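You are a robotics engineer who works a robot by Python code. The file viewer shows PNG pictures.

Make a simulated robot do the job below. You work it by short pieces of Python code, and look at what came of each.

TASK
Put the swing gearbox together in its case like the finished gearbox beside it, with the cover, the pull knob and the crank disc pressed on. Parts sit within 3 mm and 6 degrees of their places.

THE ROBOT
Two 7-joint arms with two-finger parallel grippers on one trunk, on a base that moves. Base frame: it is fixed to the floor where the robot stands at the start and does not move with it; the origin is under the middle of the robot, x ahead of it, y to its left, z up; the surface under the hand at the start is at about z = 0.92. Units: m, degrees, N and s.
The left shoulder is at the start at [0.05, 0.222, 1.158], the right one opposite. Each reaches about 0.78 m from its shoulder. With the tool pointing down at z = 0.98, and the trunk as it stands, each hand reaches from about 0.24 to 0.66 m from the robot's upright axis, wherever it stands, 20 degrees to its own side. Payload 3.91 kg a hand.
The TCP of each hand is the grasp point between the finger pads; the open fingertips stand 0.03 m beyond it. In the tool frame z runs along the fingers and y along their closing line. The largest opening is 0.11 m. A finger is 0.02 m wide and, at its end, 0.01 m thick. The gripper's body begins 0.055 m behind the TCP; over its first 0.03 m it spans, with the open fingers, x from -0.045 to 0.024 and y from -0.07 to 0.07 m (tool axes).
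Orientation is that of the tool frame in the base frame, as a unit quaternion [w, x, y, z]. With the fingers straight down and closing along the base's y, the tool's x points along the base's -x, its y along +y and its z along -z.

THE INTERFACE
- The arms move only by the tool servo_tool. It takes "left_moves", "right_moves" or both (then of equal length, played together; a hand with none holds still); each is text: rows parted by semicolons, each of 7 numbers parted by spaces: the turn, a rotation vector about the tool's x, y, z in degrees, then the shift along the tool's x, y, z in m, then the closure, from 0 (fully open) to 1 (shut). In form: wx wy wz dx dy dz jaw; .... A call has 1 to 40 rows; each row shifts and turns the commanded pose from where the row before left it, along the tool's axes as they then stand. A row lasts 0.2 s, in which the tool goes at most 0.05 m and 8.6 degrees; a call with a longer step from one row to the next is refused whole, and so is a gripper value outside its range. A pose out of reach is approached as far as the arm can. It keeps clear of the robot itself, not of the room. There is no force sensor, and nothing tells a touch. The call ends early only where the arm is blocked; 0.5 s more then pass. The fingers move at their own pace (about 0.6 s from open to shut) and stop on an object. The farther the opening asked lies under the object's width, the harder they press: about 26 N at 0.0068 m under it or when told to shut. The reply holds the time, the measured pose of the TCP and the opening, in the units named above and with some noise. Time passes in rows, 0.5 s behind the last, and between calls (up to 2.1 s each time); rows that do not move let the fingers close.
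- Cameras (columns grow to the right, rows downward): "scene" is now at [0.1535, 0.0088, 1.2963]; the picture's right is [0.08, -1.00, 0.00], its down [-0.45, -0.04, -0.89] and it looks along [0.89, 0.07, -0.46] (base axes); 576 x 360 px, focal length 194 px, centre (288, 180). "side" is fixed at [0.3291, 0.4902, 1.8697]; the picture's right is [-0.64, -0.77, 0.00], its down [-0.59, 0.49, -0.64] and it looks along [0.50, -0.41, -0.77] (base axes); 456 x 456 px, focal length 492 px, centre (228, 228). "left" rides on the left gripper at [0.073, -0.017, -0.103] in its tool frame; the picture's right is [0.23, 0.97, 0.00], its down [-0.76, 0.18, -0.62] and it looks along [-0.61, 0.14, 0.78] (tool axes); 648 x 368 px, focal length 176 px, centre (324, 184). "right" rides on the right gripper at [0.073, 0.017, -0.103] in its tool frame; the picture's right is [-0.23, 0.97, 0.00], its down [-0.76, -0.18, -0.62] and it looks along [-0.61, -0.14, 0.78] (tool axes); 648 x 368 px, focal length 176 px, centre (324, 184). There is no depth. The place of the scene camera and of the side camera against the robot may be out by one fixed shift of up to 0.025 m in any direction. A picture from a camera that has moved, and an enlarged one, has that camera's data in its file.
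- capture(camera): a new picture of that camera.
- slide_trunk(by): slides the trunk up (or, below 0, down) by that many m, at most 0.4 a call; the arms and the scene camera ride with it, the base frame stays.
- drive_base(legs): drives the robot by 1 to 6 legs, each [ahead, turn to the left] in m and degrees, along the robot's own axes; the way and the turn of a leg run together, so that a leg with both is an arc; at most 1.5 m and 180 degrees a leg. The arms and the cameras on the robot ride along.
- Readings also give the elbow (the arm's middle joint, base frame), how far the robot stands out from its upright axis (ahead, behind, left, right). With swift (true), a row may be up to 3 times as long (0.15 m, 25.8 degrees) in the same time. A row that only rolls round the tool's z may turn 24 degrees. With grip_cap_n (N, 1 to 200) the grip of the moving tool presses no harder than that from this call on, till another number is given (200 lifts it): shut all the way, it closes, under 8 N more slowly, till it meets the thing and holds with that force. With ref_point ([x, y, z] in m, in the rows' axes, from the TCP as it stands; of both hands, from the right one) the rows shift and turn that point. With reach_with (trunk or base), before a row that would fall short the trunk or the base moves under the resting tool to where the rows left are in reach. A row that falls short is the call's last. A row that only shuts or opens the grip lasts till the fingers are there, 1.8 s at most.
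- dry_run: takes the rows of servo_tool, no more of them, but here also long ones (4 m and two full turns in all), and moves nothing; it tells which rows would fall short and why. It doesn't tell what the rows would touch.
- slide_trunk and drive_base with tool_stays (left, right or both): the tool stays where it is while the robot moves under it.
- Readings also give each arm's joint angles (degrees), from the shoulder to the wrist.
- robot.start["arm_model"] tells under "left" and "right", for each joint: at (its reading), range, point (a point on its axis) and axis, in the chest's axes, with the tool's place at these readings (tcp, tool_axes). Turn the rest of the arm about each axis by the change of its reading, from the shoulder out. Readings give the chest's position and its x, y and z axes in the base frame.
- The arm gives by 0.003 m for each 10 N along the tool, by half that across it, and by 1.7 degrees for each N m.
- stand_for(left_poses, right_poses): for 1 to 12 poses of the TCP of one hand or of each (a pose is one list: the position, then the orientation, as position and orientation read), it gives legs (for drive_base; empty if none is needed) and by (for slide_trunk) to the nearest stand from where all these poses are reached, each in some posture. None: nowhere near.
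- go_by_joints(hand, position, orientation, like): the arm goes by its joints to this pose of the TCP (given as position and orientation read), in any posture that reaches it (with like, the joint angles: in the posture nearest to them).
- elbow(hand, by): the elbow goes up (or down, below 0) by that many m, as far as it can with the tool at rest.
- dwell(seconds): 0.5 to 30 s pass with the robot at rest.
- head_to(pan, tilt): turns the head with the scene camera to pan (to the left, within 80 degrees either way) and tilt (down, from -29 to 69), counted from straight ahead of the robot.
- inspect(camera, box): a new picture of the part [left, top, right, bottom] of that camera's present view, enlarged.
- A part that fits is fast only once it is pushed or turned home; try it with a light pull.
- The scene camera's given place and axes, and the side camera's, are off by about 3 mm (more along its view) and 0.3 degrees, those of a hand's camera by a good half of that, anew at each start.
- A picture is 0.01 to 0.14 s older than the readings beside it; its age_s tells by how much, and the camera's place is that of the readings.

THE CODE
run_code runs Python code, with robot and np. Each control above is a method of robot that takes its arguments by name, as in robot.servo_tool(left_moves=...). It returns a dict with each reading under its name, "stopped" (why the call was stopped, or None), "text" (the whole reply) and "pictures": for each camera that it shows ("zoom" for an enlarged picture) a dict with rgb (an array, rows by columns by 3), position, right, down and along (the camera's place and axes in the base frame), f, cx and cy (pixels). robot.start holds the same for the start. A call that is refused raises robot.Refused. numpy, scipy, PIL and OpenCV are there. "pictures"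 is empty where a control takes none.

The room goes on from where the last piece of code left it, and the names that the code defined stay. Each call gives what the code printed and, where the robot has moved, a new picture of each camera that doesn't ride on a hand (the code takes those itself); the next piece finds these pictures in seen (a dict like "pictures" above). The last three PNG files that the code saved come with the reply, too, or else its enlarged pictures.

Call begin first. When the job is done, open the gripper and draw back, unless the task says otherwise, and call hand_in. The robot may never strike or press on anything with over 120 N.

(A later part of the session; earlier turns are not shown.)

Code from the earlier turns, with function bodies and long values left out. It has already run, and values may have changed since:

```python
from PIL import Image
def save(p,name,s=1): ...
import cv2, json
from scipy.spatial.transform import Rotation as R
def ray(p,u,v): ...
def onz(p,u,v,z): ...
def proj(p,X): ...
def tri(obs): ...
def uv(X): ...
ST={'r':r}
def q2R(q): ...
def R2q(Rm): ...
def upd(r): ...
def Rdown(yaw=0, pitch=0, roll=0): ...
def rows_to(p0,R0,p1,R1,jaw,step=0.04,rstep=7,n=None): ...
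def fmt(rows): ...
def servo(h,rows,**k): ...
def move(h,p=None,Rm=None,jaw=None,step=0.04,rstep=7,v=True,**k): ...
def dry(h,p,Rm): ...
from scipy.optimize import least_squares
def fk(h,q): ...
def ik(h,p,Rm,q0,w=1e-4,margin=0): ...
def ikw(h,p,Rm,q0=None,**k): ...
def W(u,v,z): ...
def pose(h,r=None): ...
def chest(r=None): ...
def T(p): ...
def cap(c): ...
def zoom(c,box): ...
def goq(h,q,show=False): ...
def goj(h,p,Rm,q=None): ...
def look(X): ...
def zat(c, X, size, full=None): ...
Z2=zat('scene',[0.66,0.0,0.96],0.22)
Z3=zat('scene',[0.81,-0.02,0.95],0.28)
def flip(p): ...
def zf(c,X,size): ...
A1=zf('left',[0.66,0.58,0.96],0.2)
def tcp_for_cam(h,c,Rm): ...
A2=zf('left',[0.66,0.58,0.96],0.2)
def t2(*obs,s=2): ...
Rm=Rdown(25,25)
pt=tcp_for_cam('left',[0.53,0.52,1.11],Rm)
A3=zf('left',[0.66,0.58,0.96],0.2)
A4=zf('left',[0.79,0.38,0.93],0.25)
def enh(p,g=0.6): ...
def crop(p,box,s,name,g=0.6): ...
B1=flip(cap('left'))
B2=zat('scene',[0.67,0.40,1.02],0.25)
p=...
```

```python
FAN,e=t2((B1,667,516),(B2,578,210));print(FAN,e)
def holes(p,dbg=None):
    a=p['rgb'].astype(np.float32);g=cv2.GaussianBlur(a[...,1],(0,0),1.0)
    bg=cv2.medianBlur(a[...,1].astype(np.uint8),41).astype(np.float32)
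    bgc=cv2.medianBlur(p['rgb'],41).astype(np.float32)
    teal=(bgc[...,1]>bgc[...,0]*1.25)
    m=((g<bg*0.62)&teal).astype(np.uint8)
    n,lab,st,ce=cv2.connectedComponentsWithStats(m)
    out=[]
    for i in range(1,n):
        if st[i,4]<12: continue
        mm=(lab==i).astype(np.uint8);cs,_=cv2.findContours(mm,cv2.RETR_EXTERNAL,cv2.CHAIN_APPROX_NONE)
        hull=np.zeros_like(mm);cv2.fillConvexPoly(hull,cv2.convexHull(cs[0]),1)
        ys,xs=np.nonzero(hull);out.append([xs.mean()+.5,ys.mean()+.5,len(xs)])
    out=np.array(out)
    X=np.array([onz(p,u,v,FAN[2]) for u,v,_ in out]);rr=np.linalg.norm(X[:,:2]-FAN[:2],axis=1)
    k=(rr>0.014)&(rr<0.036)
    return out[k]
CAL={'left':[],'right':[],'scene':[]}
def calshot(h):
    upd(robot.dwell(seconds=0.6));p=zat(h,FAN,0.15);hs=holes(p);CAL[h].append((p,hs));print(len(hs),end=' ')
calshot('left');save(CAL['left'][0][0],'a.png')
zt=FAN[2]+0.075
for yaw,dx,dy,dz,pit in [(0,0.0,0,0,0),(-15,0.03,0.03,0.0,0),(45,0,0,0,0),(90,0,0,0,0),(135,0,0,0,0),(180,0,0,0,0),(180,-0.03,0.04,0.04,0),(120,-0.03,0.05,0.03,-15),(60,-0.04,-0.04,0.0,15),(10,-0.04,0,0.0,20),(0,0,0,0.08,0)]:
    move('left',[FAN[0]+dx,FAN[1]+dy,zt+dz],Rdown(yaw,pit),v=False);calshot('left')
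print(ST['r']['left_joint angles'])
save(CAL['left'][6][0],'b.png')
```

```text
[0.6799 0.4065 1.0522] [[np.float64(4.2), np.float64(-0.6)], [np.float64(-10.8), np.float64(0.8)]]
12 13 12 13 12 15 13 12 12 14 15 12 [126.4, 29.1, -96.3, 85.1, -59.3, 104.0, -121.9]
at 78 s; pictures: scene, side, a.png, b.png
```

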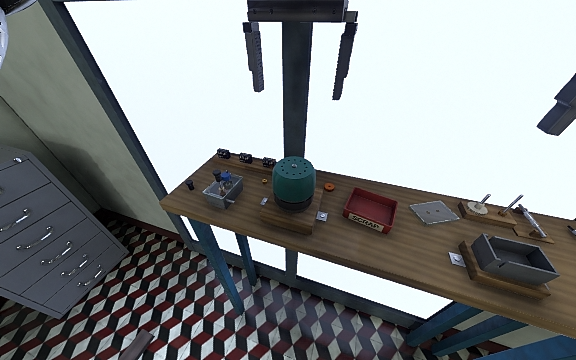

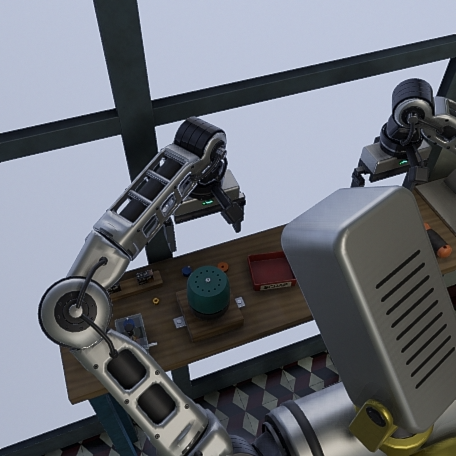

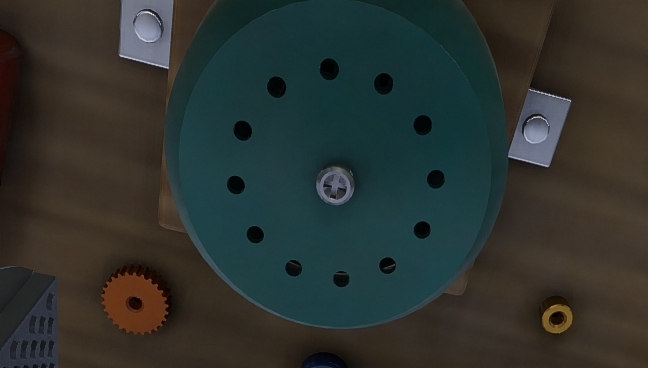

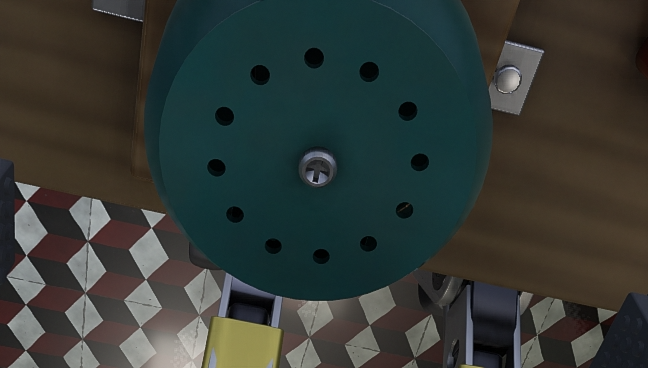

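```python
move('left',[0.62,0.66,1.18],Rdown(10),v=False)
move('right',[0.66,0.25,1.18],Rdown(0),v=True)
for yaw,dx,dy,dz,pit in [(0,0.0,0,0,0),(25,0.03,-0.03,0.0,0),(-45,0,0,0,0),(-90,0,0,0,0),(-135,0,0,0,0),(-180,0,0,0,0),(-180,-0.03,-0.04,0.04,0),(-120,-0.03,-0.05,0.03,-15),(-60,-0.04,0.02,0.0,15),(10,-0.04,0,0.0,20),(0,0,0,0.07,0)]:
    r=move('right',[FAN[0]+dx,FAN[1]+dy,zt+dz],Rdown(yaw,pit),v=False);calshot('right')
    if 'out of reach' in r['text']: print('short')
move('right',[0.66,0.05,1.17],Rdown(0),v=True)
for pan,tilt in [(20,38),(0,45),(-20,30),(40,55)]:
    upd(robot.head_to(pan=pan,tilt=tilt));calshot('scene')
```

```text
right at [0.6598 0.2498 1.1791] err mm [-0.2 -0.2 -0.9] rot err [ 0.08  0.24 -0.03] open 0.11
12 12 12 12 14 12 12 12 12 13 12 right at [0.6595 0.0494 1.1711] err mm [-0.5 -0.6  1.1] rot err [ 0.13 -0.09 -0.26] open 0.11
12 13 14 12
at 119 s; pictures: scene, side, 189_zoom.png, 193_zoom.png, 197_zoom.png
```

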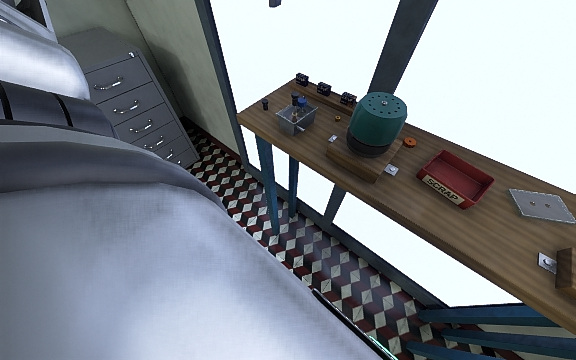

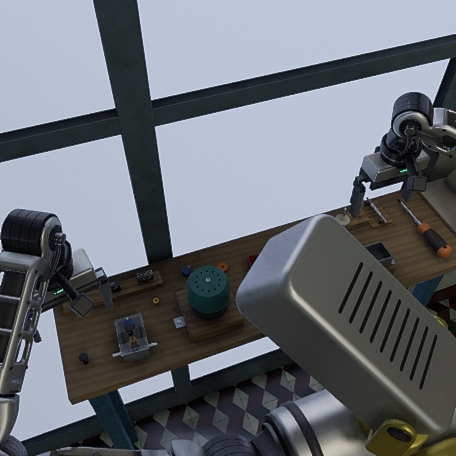

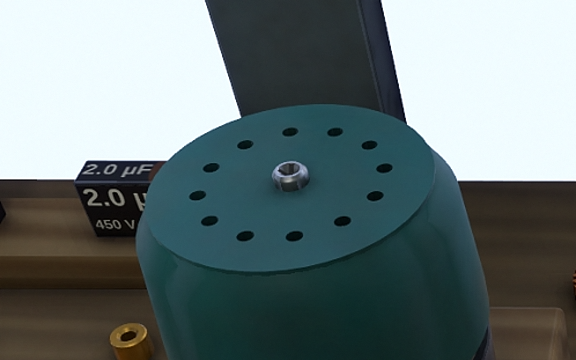

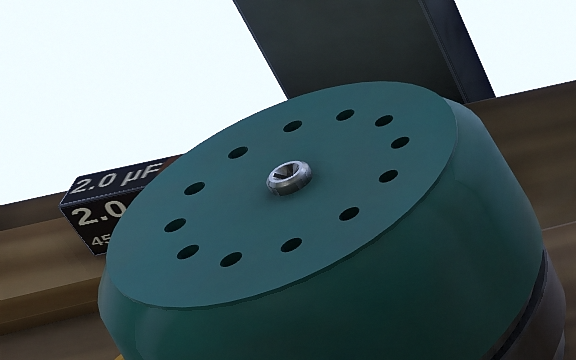

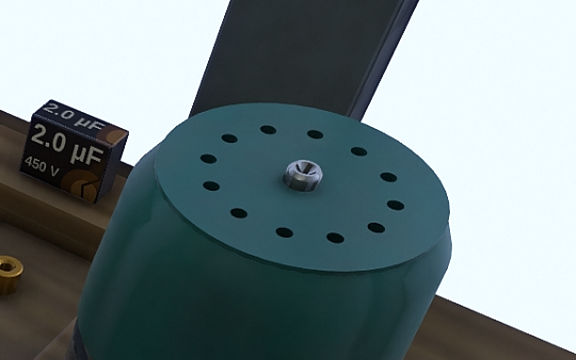

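```python
def corr(p,x):
    # x: shift (3) in camera axes, rotation (3) in camera axes, [scene: fixed shift (3) in robot axes]
    M=np.array([p['right'],p['down'],p['along']]).T
    q=dict(p);q['position']=p['position']+M@x[:3]
    if len(x)>6: q['position']=q['position']+x[6:9]
    M2=M@R.from_rotvec(x[3:6]).as_matrix();q['right'],q['down'],q['along']=M2.T;return q
def ring(t):
    a=t[4]+np.arange(12)*np.pi/6
    return np.c_[t[0]+t[3]*np.cos(a),t[1]+t[3]*np.sin(a),np.full(12,t[2])]
p,hs=CAL['left'][0];X=np.array([onz(p,u,v,1.05) for u,v,_ in hs]);c=X.mean(0)
a0=np.angle(np.mean(np.exp(12j*np.arctan2(X[:,1]-c[1],X[:,0]-c[0]))))/12
t0=np.r_[c,np.linalg.norm(X-c,axis=1).mean(),a0];print(t0)
def match(h,x,t):
    out=[]
    for p,hs in CAL[h]:
        med=np.median(hs[:,2]);hs=hs[(hs[:,2]>0.55*med)&(hs[:,2]<1.7*med)]
        P=proj(corr(p,x),ring(t));P2=P+(np.median(hs[:,:2],0)-np.median(P,0))*(1 if h=='scene' else 0)
        D=np.linalg.norm(P2[:,None]-hs[None,:,:2],axis=2);j=D.argmin(1);ok=D.min(1)<20
        out.append((p,np.nonzero(ok)[0],hs[j[ok],:2]))
    return out
x={'left':np.zeros(6),'right':np.zeros(6),'scene':np.zeros(9)};t=t0
for it in range(2):
    M={h:match(h,x[h],t) for h in CAL}
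    def res(z,split=False):
        t=z[:5];xs={'left':z[5:11],'right':z[11:17],'scene':z[17:26]};o=[]
        for h in CAL:
            for p,i,uvs in M[h]: o.append((proj(corr(p,xs[h]),ring(t)[i])-uvs))
        if split: return o
        pr=np.r_[z[5:8]/.002,z[8:11]/.004,z[11:14]/.002,z[14:17]/.004,z[17:20]/.003,z[20:23]/.005,z[23:26]/.015]
        return np.r_[np.concatenate(o).ravel()/2,pr]
    s=least_squares(res,np.r_[t,x['left'],x['right'],x['scene']],loss='soft_l1',x_scale=1e-3);z=s.x
    t=z[:5];x={'left':z[5:11],'right':z[11:17],'scene':z[17:26]}
print(t);print({h:np.round(x[h]*1000,2) for h in x})
for o in res(z,True): print(len(o),o.mean(0).round(2),o.std(0).round(2))
CX=x
```

```text
[0.6798 0.4092 1.05   0.0235 0.2585]
[0.6801 0.4081 1.0449 0.0239 0.2507]
{'left': array([-1.05,  0.92,  1.47,  3.78, -1.3 , 10.6 ]), 'right': array([ 0.83,  2.43,  1.5 ,  1.1 , -1.07,  3.17]), 'scene': array([-2.12, -2.52,  1.28,  2.07,  4.65,  3.31, -4.77,  2.15, -7.39])}
12 [-2.95 -8.23] [0.46 0.84]
12 [0.23 1.41] [0.24 0.35]
12 [ 0.24 -0.17] [0.29 0.23]
12 [-1.82 -5.61] [0.13 0.46]
12 [-1.14 -2.67] [0.26 0.38]
12 [4.68 1.09] [0.17 0.27]
12 [2.49 0.79] [0.13 0.26]
12 [-1.63  0.66] [0.57 0.51]
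12 [2.5  1.37] [0.22 0.22]
12 [-0.47  0.92] [0.31 0.56]
12 [-0.7   1.98] [0.5 0.4]
12 [ 0.95 -1.32] [0.25 0.37]
12 [-2.1   1.99] [0.32 0.16]
12 [-0.1   6.09] [0.16 0.29]
12 [ 5.97 -4.02] [0.49 0.39]
12 [ 7.68 -0.14] [0.62 0.41]
12 [-3.1  -4.04] [0.38 0.26]
12 [-4.27  3.71] [0.4  0.16]
12 [-0.17  8.49] [0.35 0.86]
12 [ 1.85 -1.  ] [0.34 0.21]
10 [ 1.78 -0.93] [0.35 0.26]
11 [-0.47 -1.8 ] [0.21 0.16]
12 [-0.78 -0.37] [0.14 0.15]
12 [0.2  0.09] [0.34 0.24]
12 [-0.15 -0.09] [0.37 0.17]
12 [ 0.08 -0.  ] [0.38 0.24]
12 [-0.1  -0.02] [0.32 0.17]
at 119 s; pictures: none, as the robot has not moved
```

```python
move('left',[0.68,0.42,1.13],Rdown(0))
for i in range(8):
    r=upd(robot.dwell(seconds=0.5));p=zoom('left',[250,100,400,185]) if i else zat('left',FAN,0.15)
    if i==0:
        pf=cap('left');u,v=proj(pf,FAN);box=[u-70,v-40,u+70,v+40]
    p=zoom('left',box);hs=holes(p)
    print(pose('left')[0],p['position'],p['along'],hs[:,:2].mean(0).round(2),len(hs),r['chest position'],r['robot x, y, heading'])
```

```text
left at [0.6807 0.4198 1.1321] err mm [ 0.7 -0.2  2.1] rot err [ 0.24 -0.08  0.08] open 0.1098
[0.6809 0.4197 1.1324] [0.6082 0.4031 1.2353] [ 0.6092  0.1446 -0.7797] [334.7  177.98] 13 [0.327, 0.1904, 1.1577] [0.3313, 0.191, -18.5]
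[0.6809 0.4198 1.1324] [0.6082 0.4031 1.2353] [ 0.6091  0.1449 -0.7797] [334.35 178.12] 13 [0.327, 0.1903, 1.1577] [0.3313, 0.191, -18.5]
[0.6809 0.4198 1.1324] [0.6082 0.4032 1.2353] [ 0.6091  0.1449 -0.7797] [334.18 177.88] 13 [0.327, 0.1903, 1.1577] [0.3313, 0.191, -18.5]
[0.6809 0.4198 1.1324] [0.6082 0.4032 1.2353] [ 0.6091  0.1449 -0.7797] [334.26 177.96] 13 [0.327, 0.1903, 1.1577] [0.3313, 0.191, -18.5]
[0.6809 0.4198 1.1324] [0.6082 0.4031 1.2353] [ 0.6091  0.1449 -0.7797] [334.39 178.05] 13 [0.327, 0.1903, 1.1577] [0.3313, 0.191, -18.5]
[0.6809 0.4198 1.1324] [0.6082 0.4031 1.2353] [ 0.6091  0.1449 -0.7797] [334.36 178.12] 13 [0.327, 0.1903, 1.1577] [0.3313, 0.191, -18.5]
[0.6809 0.4198 1.1324] [0.6082 0.4031 1.2353] [ 0.6091  0.1449 -0.7797] [334.32 178.14] 13 [0.327, 0.1903, 1.1577] [0.3313, 0.191, -18.5]
[0.6809 0.4198 1.1324] [0.6082 0.4031 1.2353] [ 0.6091  0.1449 -0.7797] [334.31 178.02] 13 [0.327, 0.1903, 1.1577] [0.3313, 0.191, -18.5]
at 125 s; pictures: scene, side, 222_zoom.png, 224_zoom.png, 225_zoom.png
```

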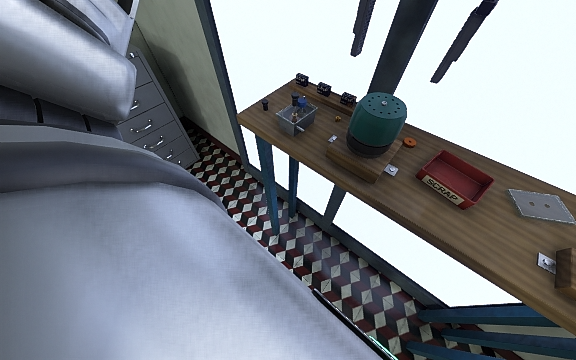

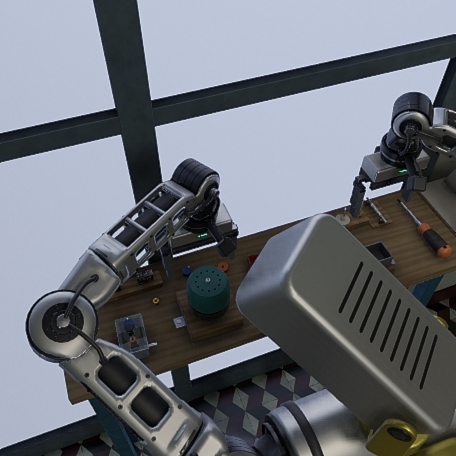

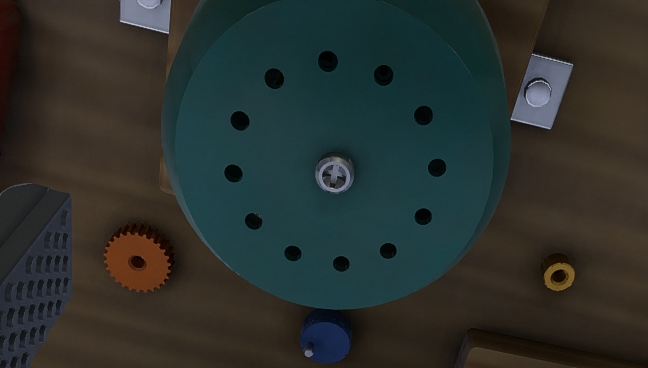

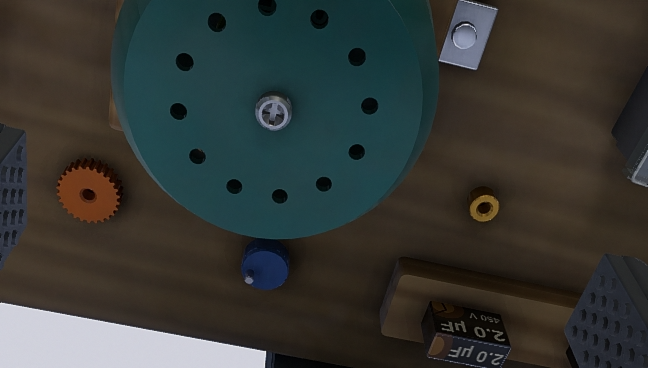

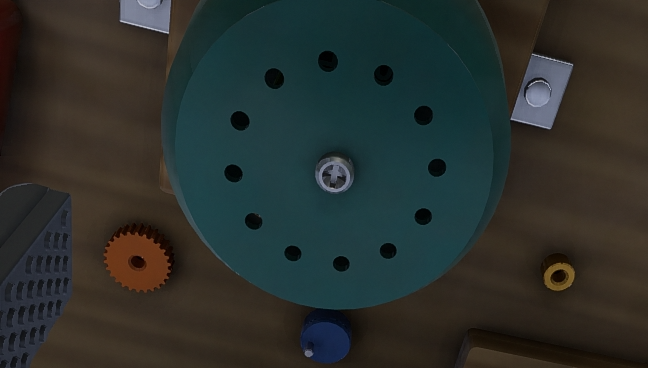

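```python
def ringfit(p):
    hs=holes(p);med=np.median(hs[:,2]);hs=hs[(hs[:,2]>0.55*med)&(hs[:,2]<1.7*med)]
    P=proj(p,ring(t));P=P+np.median(hs[:,:2],0)-np.median(P,0)
    D=np.linalg.norm(P[:,None]-hs[None,:,:2],axis=2);j=D.argmin(1)
    return hs[j,:2]
pref=corr(zoom('left',box),CX['left']);h0=ringfit(pref)
X0=np.array([onz(pref,u,v,t[2]) for u,v in h0])
def truemove(p):
    hh=ringfit(corr(p,CX['left']))
    s=least_squares(lambda d:(proj(pref,X0-d)-hh).ravel(),np.zeros(3));return s.x*1000
p00=pose('left')[0];c00=pref['position'];cum=np.zeros(3);Rm=pose('left')[1]
for d in [(0,0,0),(0,0,0),(0.0005,0,0),(0.0005,0,0),(0,0.0005,0),(0,0.001,0),(-0.002,0,0),(0,-0.003,0),(0.01,0.01,0),(-0.009,-0.0085,0),(0,0,0.01),(0,0,-0.01),(0.03,0,0),(-0.03,0,0),(0,0,0),(0,0,0)]:
    servo('left',[[0,0,0,*Rm.inv().apply(d),0]]);cum+=d;upd(robot.dwell(seconds=0.5));p=zoom('left',box)
    try: tm=truemove(p).round(2)
    except Exception as e: tm=None
    print('cmd',(cum*1000).round(1),'img',tm,'tcp',((pose('left')[0]-p00)*1000).round(1),'cam',((corr(p,CX['left'])['position']-c00)*1000).round(1),p['along'])
save(p,'a.png')
```

```text
cmd [0. 0. 0.] img [-0.03  0.    0.02] tcp [0. 0. 0.] cam [-0.   0.1 -0. ] [ 0.6091  0.1449 -0.7797]
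cmd [0. 0. 0.] img [-0.01 -0.01 -0.04] tcp [0. 0. 0.] cam [0. 0. 0.] [ 0.6091  0.1449 -0.7797]
cmd [0.5 0.  0. ] img [ 0.76  0.65 -0.08] tcp [ 1.1  1.1 -1.3] cam [ 0.8  1.1 -0.6] [ 0.6098  0.1425 -0.7796]
cmd [1. 0. 0.] img [ 1.68 -0.41  0.04] tcp [ 2.6 -0.6 -1.5] cam [ 3.3 -0.3 -0.8] [ 0.6096  0.1438 -0.7796]
cmd [1.  0.5 0. ] img [ 2.49  0.23 -1.12] tcp [ 2.9  0.7 -1.7] cam [ 4.2  0.6 -1. ] [ 0.6096  0.1443 -0.7794]
cmd [1.  1.5 0. ] img [ 1.87  1.08 -1.03] tcp [ 2.8  1.8 -2.4] cam [ 2.8  1.  -0.4] [ 0.6098  0.1425 -0.7796]
cmd [-1.   1.5  0. ] img [-0.27  1.22 -1.13] tcp [-0.2  0.5 -2.9] cam [-0.6  1.3 -1.5] [ 0.6092  0.145  -0.7796]
cmd [-1.  -1.5  0. ] img [-0.55 -1.67 -1.17] tcp [-0.7 -1.7 -3.4] cam [-1.2 -2.  -1.7] [ 0.6101  0.1449 -0.779 ]
cmd [9.  8.5 0. ] img [ 9.01  8.28 -1.73] tcp [ 8.8  7.6 -2.8] cam [ 9.4  8.  -1.4] [ 0.6098  0.1444 -0.7793]
cmd [0. 0. 0.] img [-0.46  0.54 -2.02] tcp [-0.9  1.  -3.6] cam [-0.4  0.8 -2.3] [ 0.6108  0.143  -0.7787]
cmd [ 0.  0. 10.] img [ 0.41 -0.05  7.28] tcp [1.3 0.9 4.5] cam [ 1.3 -0.2  7.2] [ 0.6085  0.1444 -0.7803]
cmd [0. 0. 0.] img [ 0.54 -0.07 -3.13] tcp [ 2.1 -0.6 -4.1] cam [ 2.5  0.4 -4. ] [ 0.6096  0.1459 -0.7792]
cmd [30.  0.  0.] img [ 6.51 -8.29 53.17] tcp [31.4  1.  -3.4] cam [32.3 -0.2 -3.4] [ 0.6096  0.145  -0.7794]
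cmd [0. 0. 0.] img [ 1.59 -1.45 -1.79] tcp [ 2.2 -1.4 -3.3] cam [ 2.6 -0.9 -1.8] [ 0.6094  0.1442 -0.7796]
cmd [0. 0. 0.] img [ 1.62 -1.37 -1.87] tcp [ 2.2 -1.3 -3.3] cam [ 2.7 -0.9 -1.8] [ 0.6093  0.1443 -0.7797]
cmd [0. 0. 0.] img [ 1.57 -1.4  -1.81] tcp [ 2.2 -1.3 -3.3] cam [ 2.7 -0.9 -1.8] [ 0.6093  0.1443 -0.7797]
at 141 s; pictures: scene, side, a.png
```

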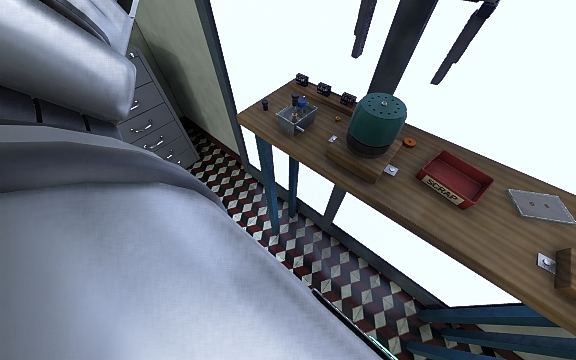

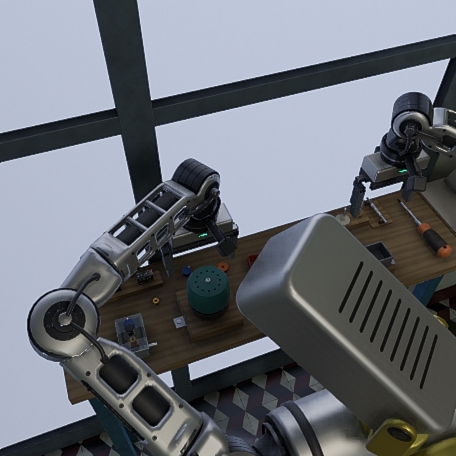

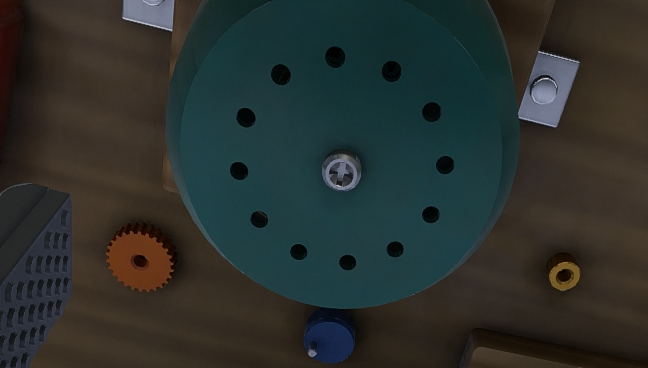

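```python
_cap=cap;_zoom=zoom
def cap(c):
    p=_cap(c);return corr(p,CX[c]) if c in CX else p
def zoom(c,box):
    p=_zoom(c,box);return corr(p,CX[c]) if c in CX else p
def wait(s=0.5): return upd(robot.dwell(seconds=s))
move('left',[0.62,0.62,1.17],Rdown(0),v=False)
look([0.7,0.0,0.95])
move('right',[0.69,0.0,1.06],Rdown(0));wait()
p=cap('right');save(flip(p),'a.png',1.5)
C1=zf('right',[0.65,0.01,0.96],0.17);save(C1,'b.png',2)
move('right',[0.80,-0.03,1.08],Rdown(0));wait()
D1=zf('right',[0.80,-0.05,0.95],0.22);save(D1,'c.png',2)
D1f=flip(cap('right'))
```

```text
right at [0.6915 0.0029 1.0583] err mm [ 1.5  2.9 -1.7] rot err [0.21 0.15 0.08] open 0.11
right at [ 0.7985 -0.032   1.0801] err mm [-1.5 -2.   0.1] rot err [0.17 0.38 0.08] open 0.11
at 147 s; pictures: scene, side, a.png, b.png, c.png
```

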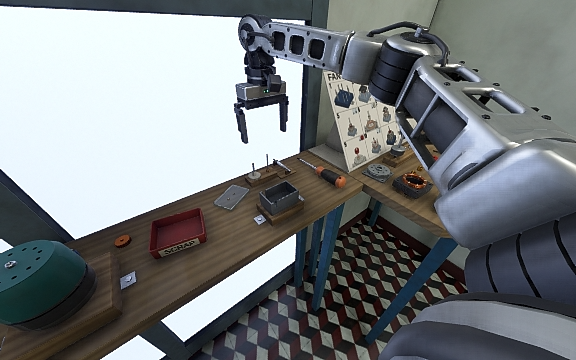

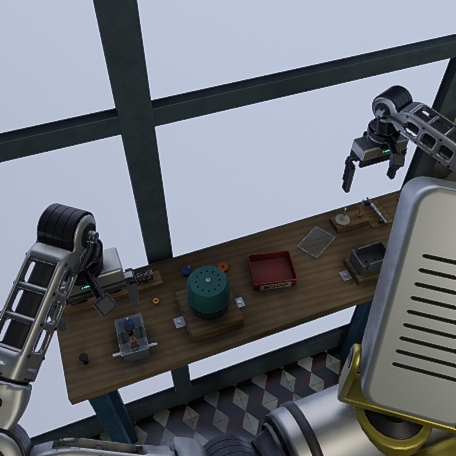

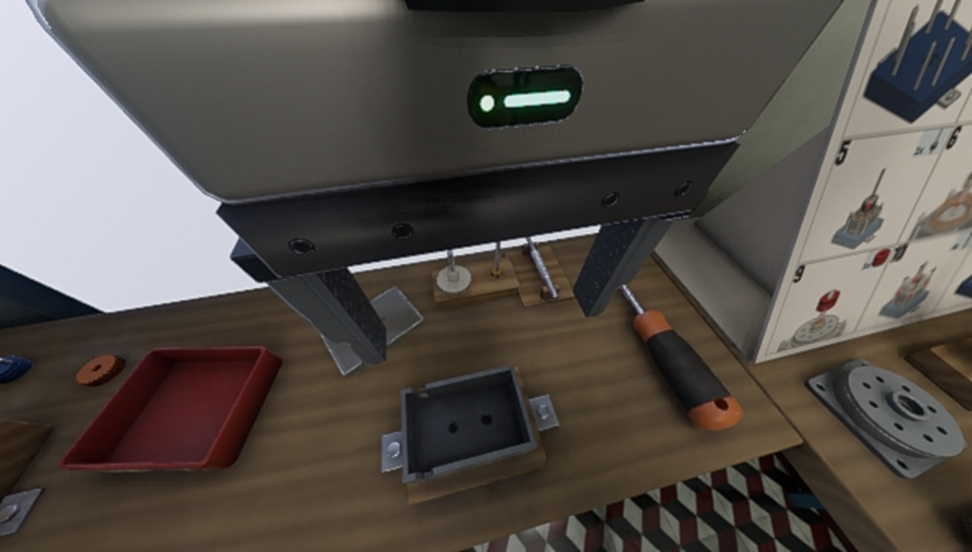

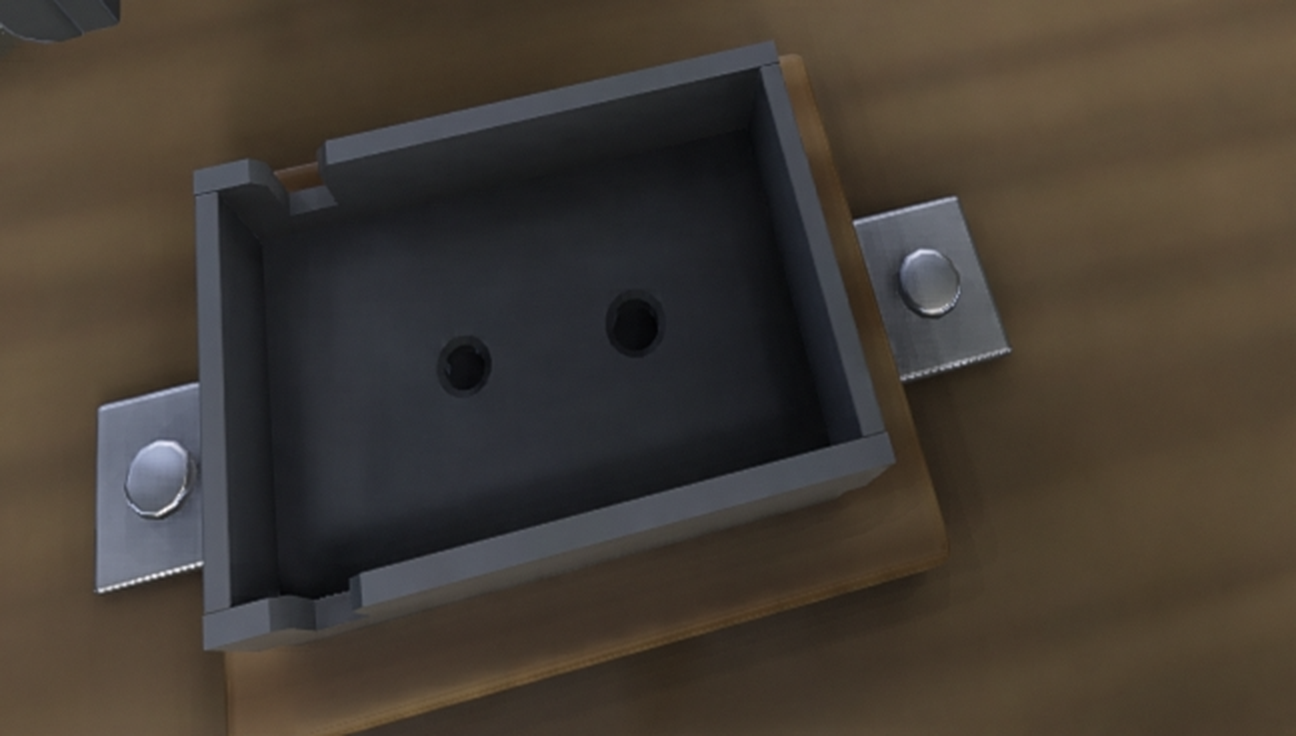

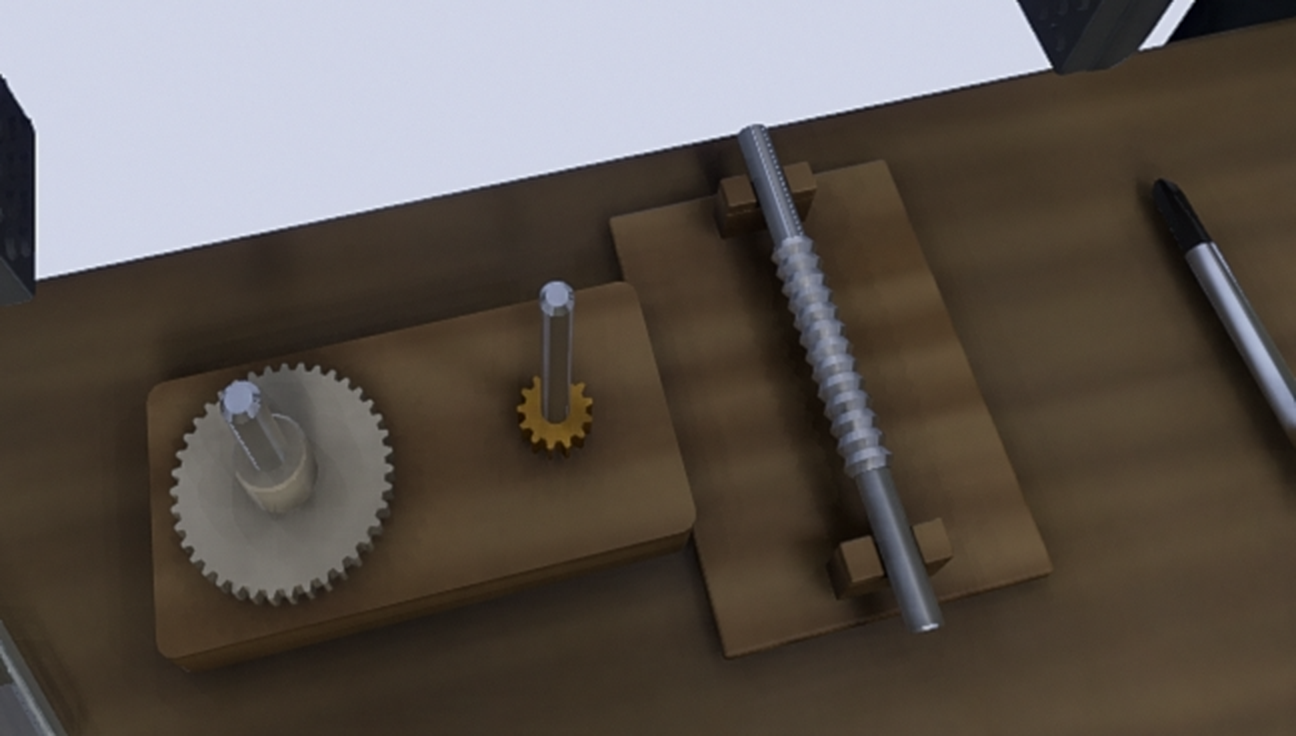

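```python
move('right',[0.76,-0.03,1.06],Rdown(-70,10));wait()
D2=zf('right',[0.80,-0.05,0.95],0.24);save(D2,'a.png',2)
move('right',[0.72,-0.10,1.05],Rdown(25,20));wait()
D3=zf('right',[0.80,-0.05,0.95],0.22);save(D3,'b.png',2)
move('right',[0.66,0.0,1.06],Rdown(-90,0));wait()
C2=zf('right',[0.65,0.01,0.96],0.2);save(C2,'c.png',2)
```

```text
right at [ 0.7605 -0.0318  1.0616] err mm [ 0.5 -1.8  1.6] rot err [0.15 0.12 0.2 ] open 0.11
right at [ 0.7224 -0.094   1.0505] err mm [2.4 6.  0.5] rot err [ 0.06  0.73 -7.02] open 0.11
right at [0.6602 0.0004 1.0601] err mm [0.2 0.4 0.1] rot err [0.23 0.12 0.11] open 0.11
at 159 s; pictures: scene, side, a.png, b.png, c.png
```

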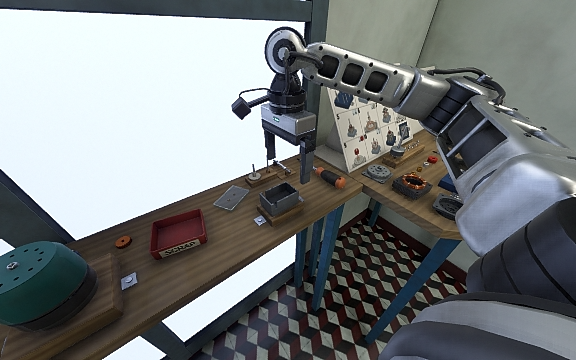

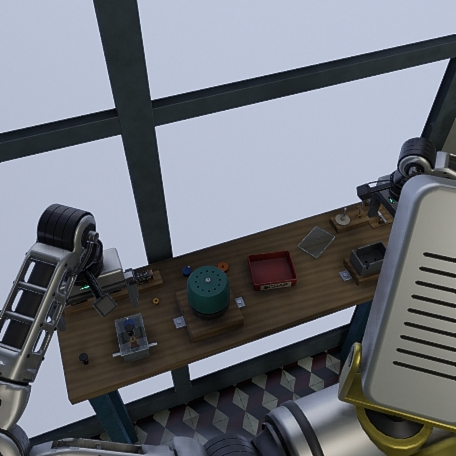

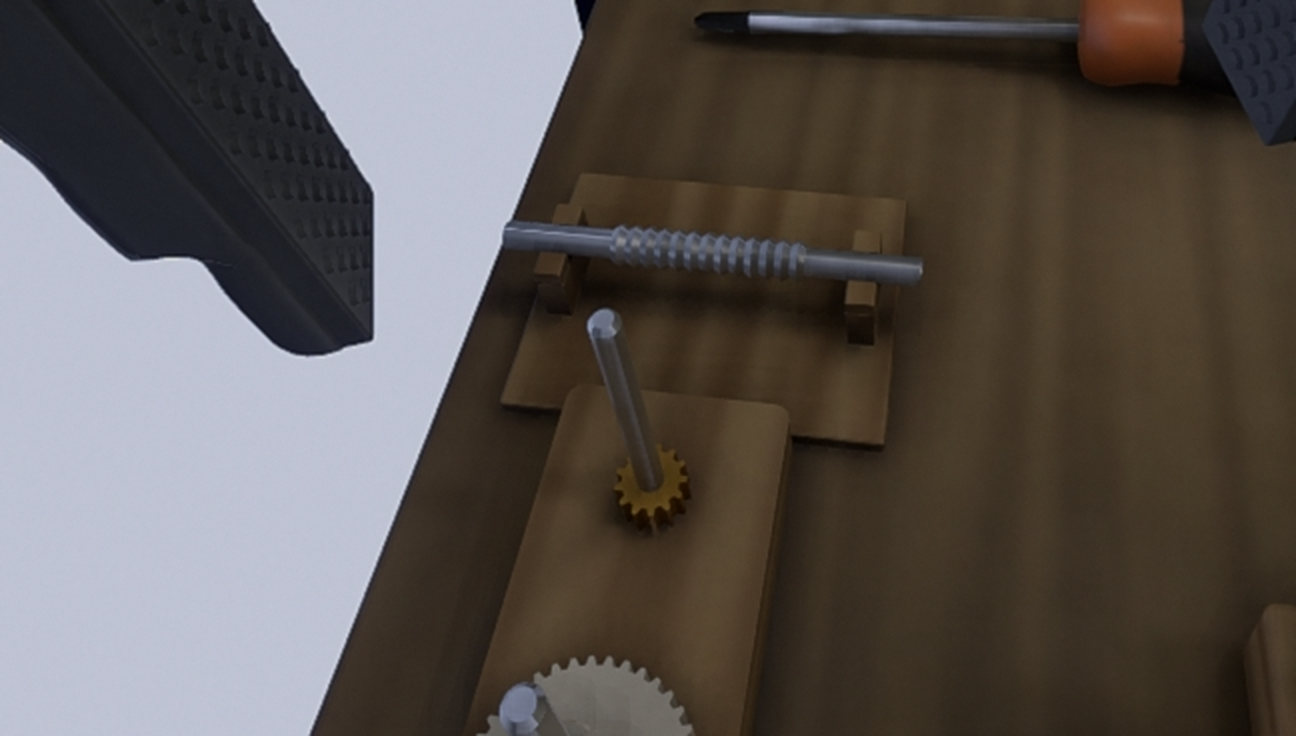

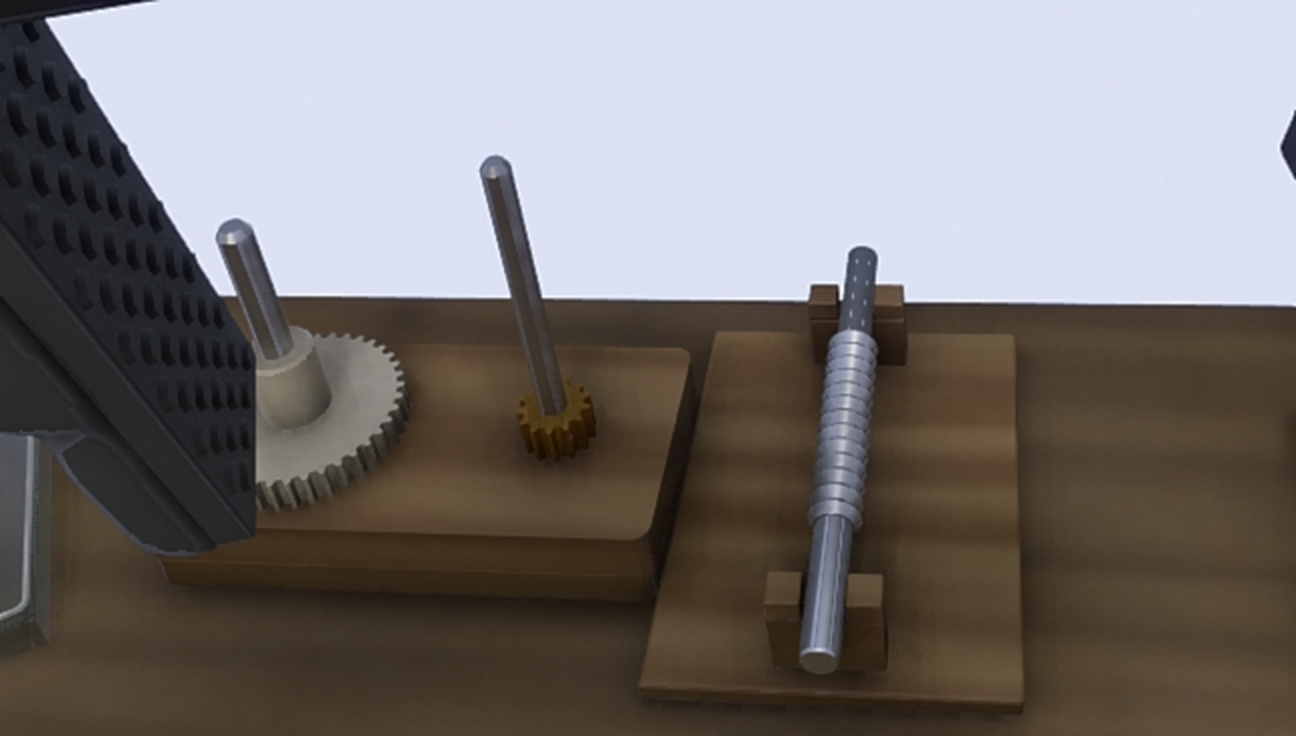

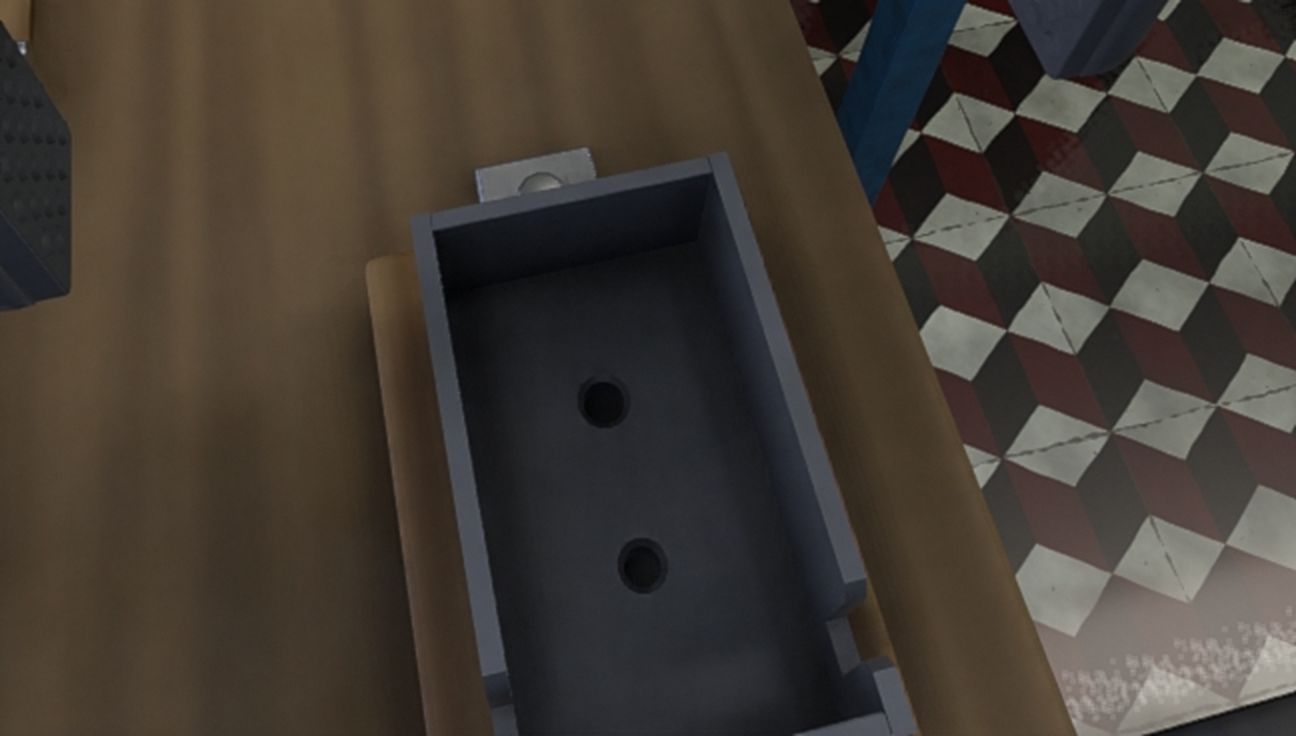

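```python
def show(n,*obs):
    X,e=t2(*obs);print(n,X,np.round(e,0).tolist());return X
Z2c=corr(Z2,CX['scene']);Z3c=corr(Z3,CX['scene'])
WT=show('white top',(D1,240,398),(D2,519,705),(D3,233,228))
PT=show('pinion top',(D1,557,295),(D2,603,320),(D3,495,163))
show('pinion face',(D1,555,413),(D2,652,483),(D3,555,407))
show('white hub top',(D1,269,450),(D3,280,348),(Z3c,460,393))
WF=show('worm far',(D1,752,131),(D2,508,235),(D3,863,256))
WN=show('worm near',(D1,925,621),(D2,918,271),(D3,819,660))
show('plate corner',(D1,1050,570),(D2,907,198),(D3,1022,703))
show('h1',(C1,464,365),(C2,642,565))
show('h2',(C1,635,323),(C2,604,401))
show('case BR',(C1,774,40),(C2,412,218),(Z2c,543,166))
show('case FR',(C1,895,461),(C2,725,152),(Z2c,711,292))
show('case BL',(C1,194,171),(Z2c,197,337))
show('case FL',(C1,204,649),(Z2c,357,487))
move('right',[0.66,-0.01,1.06],Rdown(-180,0));wait()
C3=zf('right',[0.647,0.01,0.96],0.2);save(C3,'a.png',2)
move('right',[0.74,0.09,1.06],Rdown(-45,0));wait()
E1=zf('right',[0.775,0.09,0.925],0.2);save(E1,'b.png',2)
move('right',[0.70,0.10,1.02],Rdown(0,25));wait()
E2=zf('right',[0.775,0.09,0.925],0.17);save(E2,'c.png',2)
```

```text
white top [0.7985 0.014  0.9818] [[-0.0, 11.0], [-11.0, -4.0], [0.0, -0.0]]
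pinion top [ 0.7978 -0.0332  0.995 ] [[0.0, 12.0], [-10.0, -4.0], [1.0, -0.0]]
pinion face [ 0.7975 -0.0329  0.9419] [[-0.0, 8.0], [-8.0, -5.0], [-2.0, 2.0]]
white hub top [0.7998 0.0141 0.9544] [[-0.0, 3.0], [2.0, -2.0], [-1.0, 1.0]]
worm far [ 0.842  -0.084   0.9385] [[-1.0, 9.0], [-7.0, -4.0], [1.0, 0.0]]
worm near [ 0.753  -0.0832  0.9383] [[-0.0, 13.0], [-7.0, -2.0], [2.0, -2.0]]
plate corner [ 0.757  -0.1122  0.9235] [[3.0, 10.0], [-6.0, -1.0], [0.0, -1.0]]
h1 [0.6571 0.0343 0.9503] [[-2.0, 2.0], [-2.0, -2.0]]
h2 [0.6567 0.0103 0.9504] [[-1.0, 2.0], [-2.0, -1.0]]
case BR [ 0.6813 -0.0138  0.9801] [[-10.0, -1.0], [-3.0, -1.0], [7.0, -0.0]]
case FR [ 0.632  -0.0135  0.9798] [[-9.0, -2.0], [-1.0, -1.0], [5.0, -1.0]]
case BL [0.6832 0.0634 0.9787] [[-7.0, -6.0], [7.0, 3.0]]
case FL [0.6331 0.0638 0.9789] [[-8.0, -6.0], [6.0, 1.0]]
right at [ 0.659  -0.0111  1.0604] err mm [-1.  -1.1  0.4] rot err [-0.11 -0.02 -0.26] open 0.11
right at [0.7397 0.0915 1.0608] err mm [-0.3  1.5  0.8] rot err [-0.28 -0.17  0.06] open 0.11
right at [0.7004 0.0992 1.0192] err mm [ 0.4 -0.8 -0.8] rot err [ 0.21  0.12 -0.07] open 0.11
at 170 s; pictures: scene, side, a.png, b.png, c.png
```

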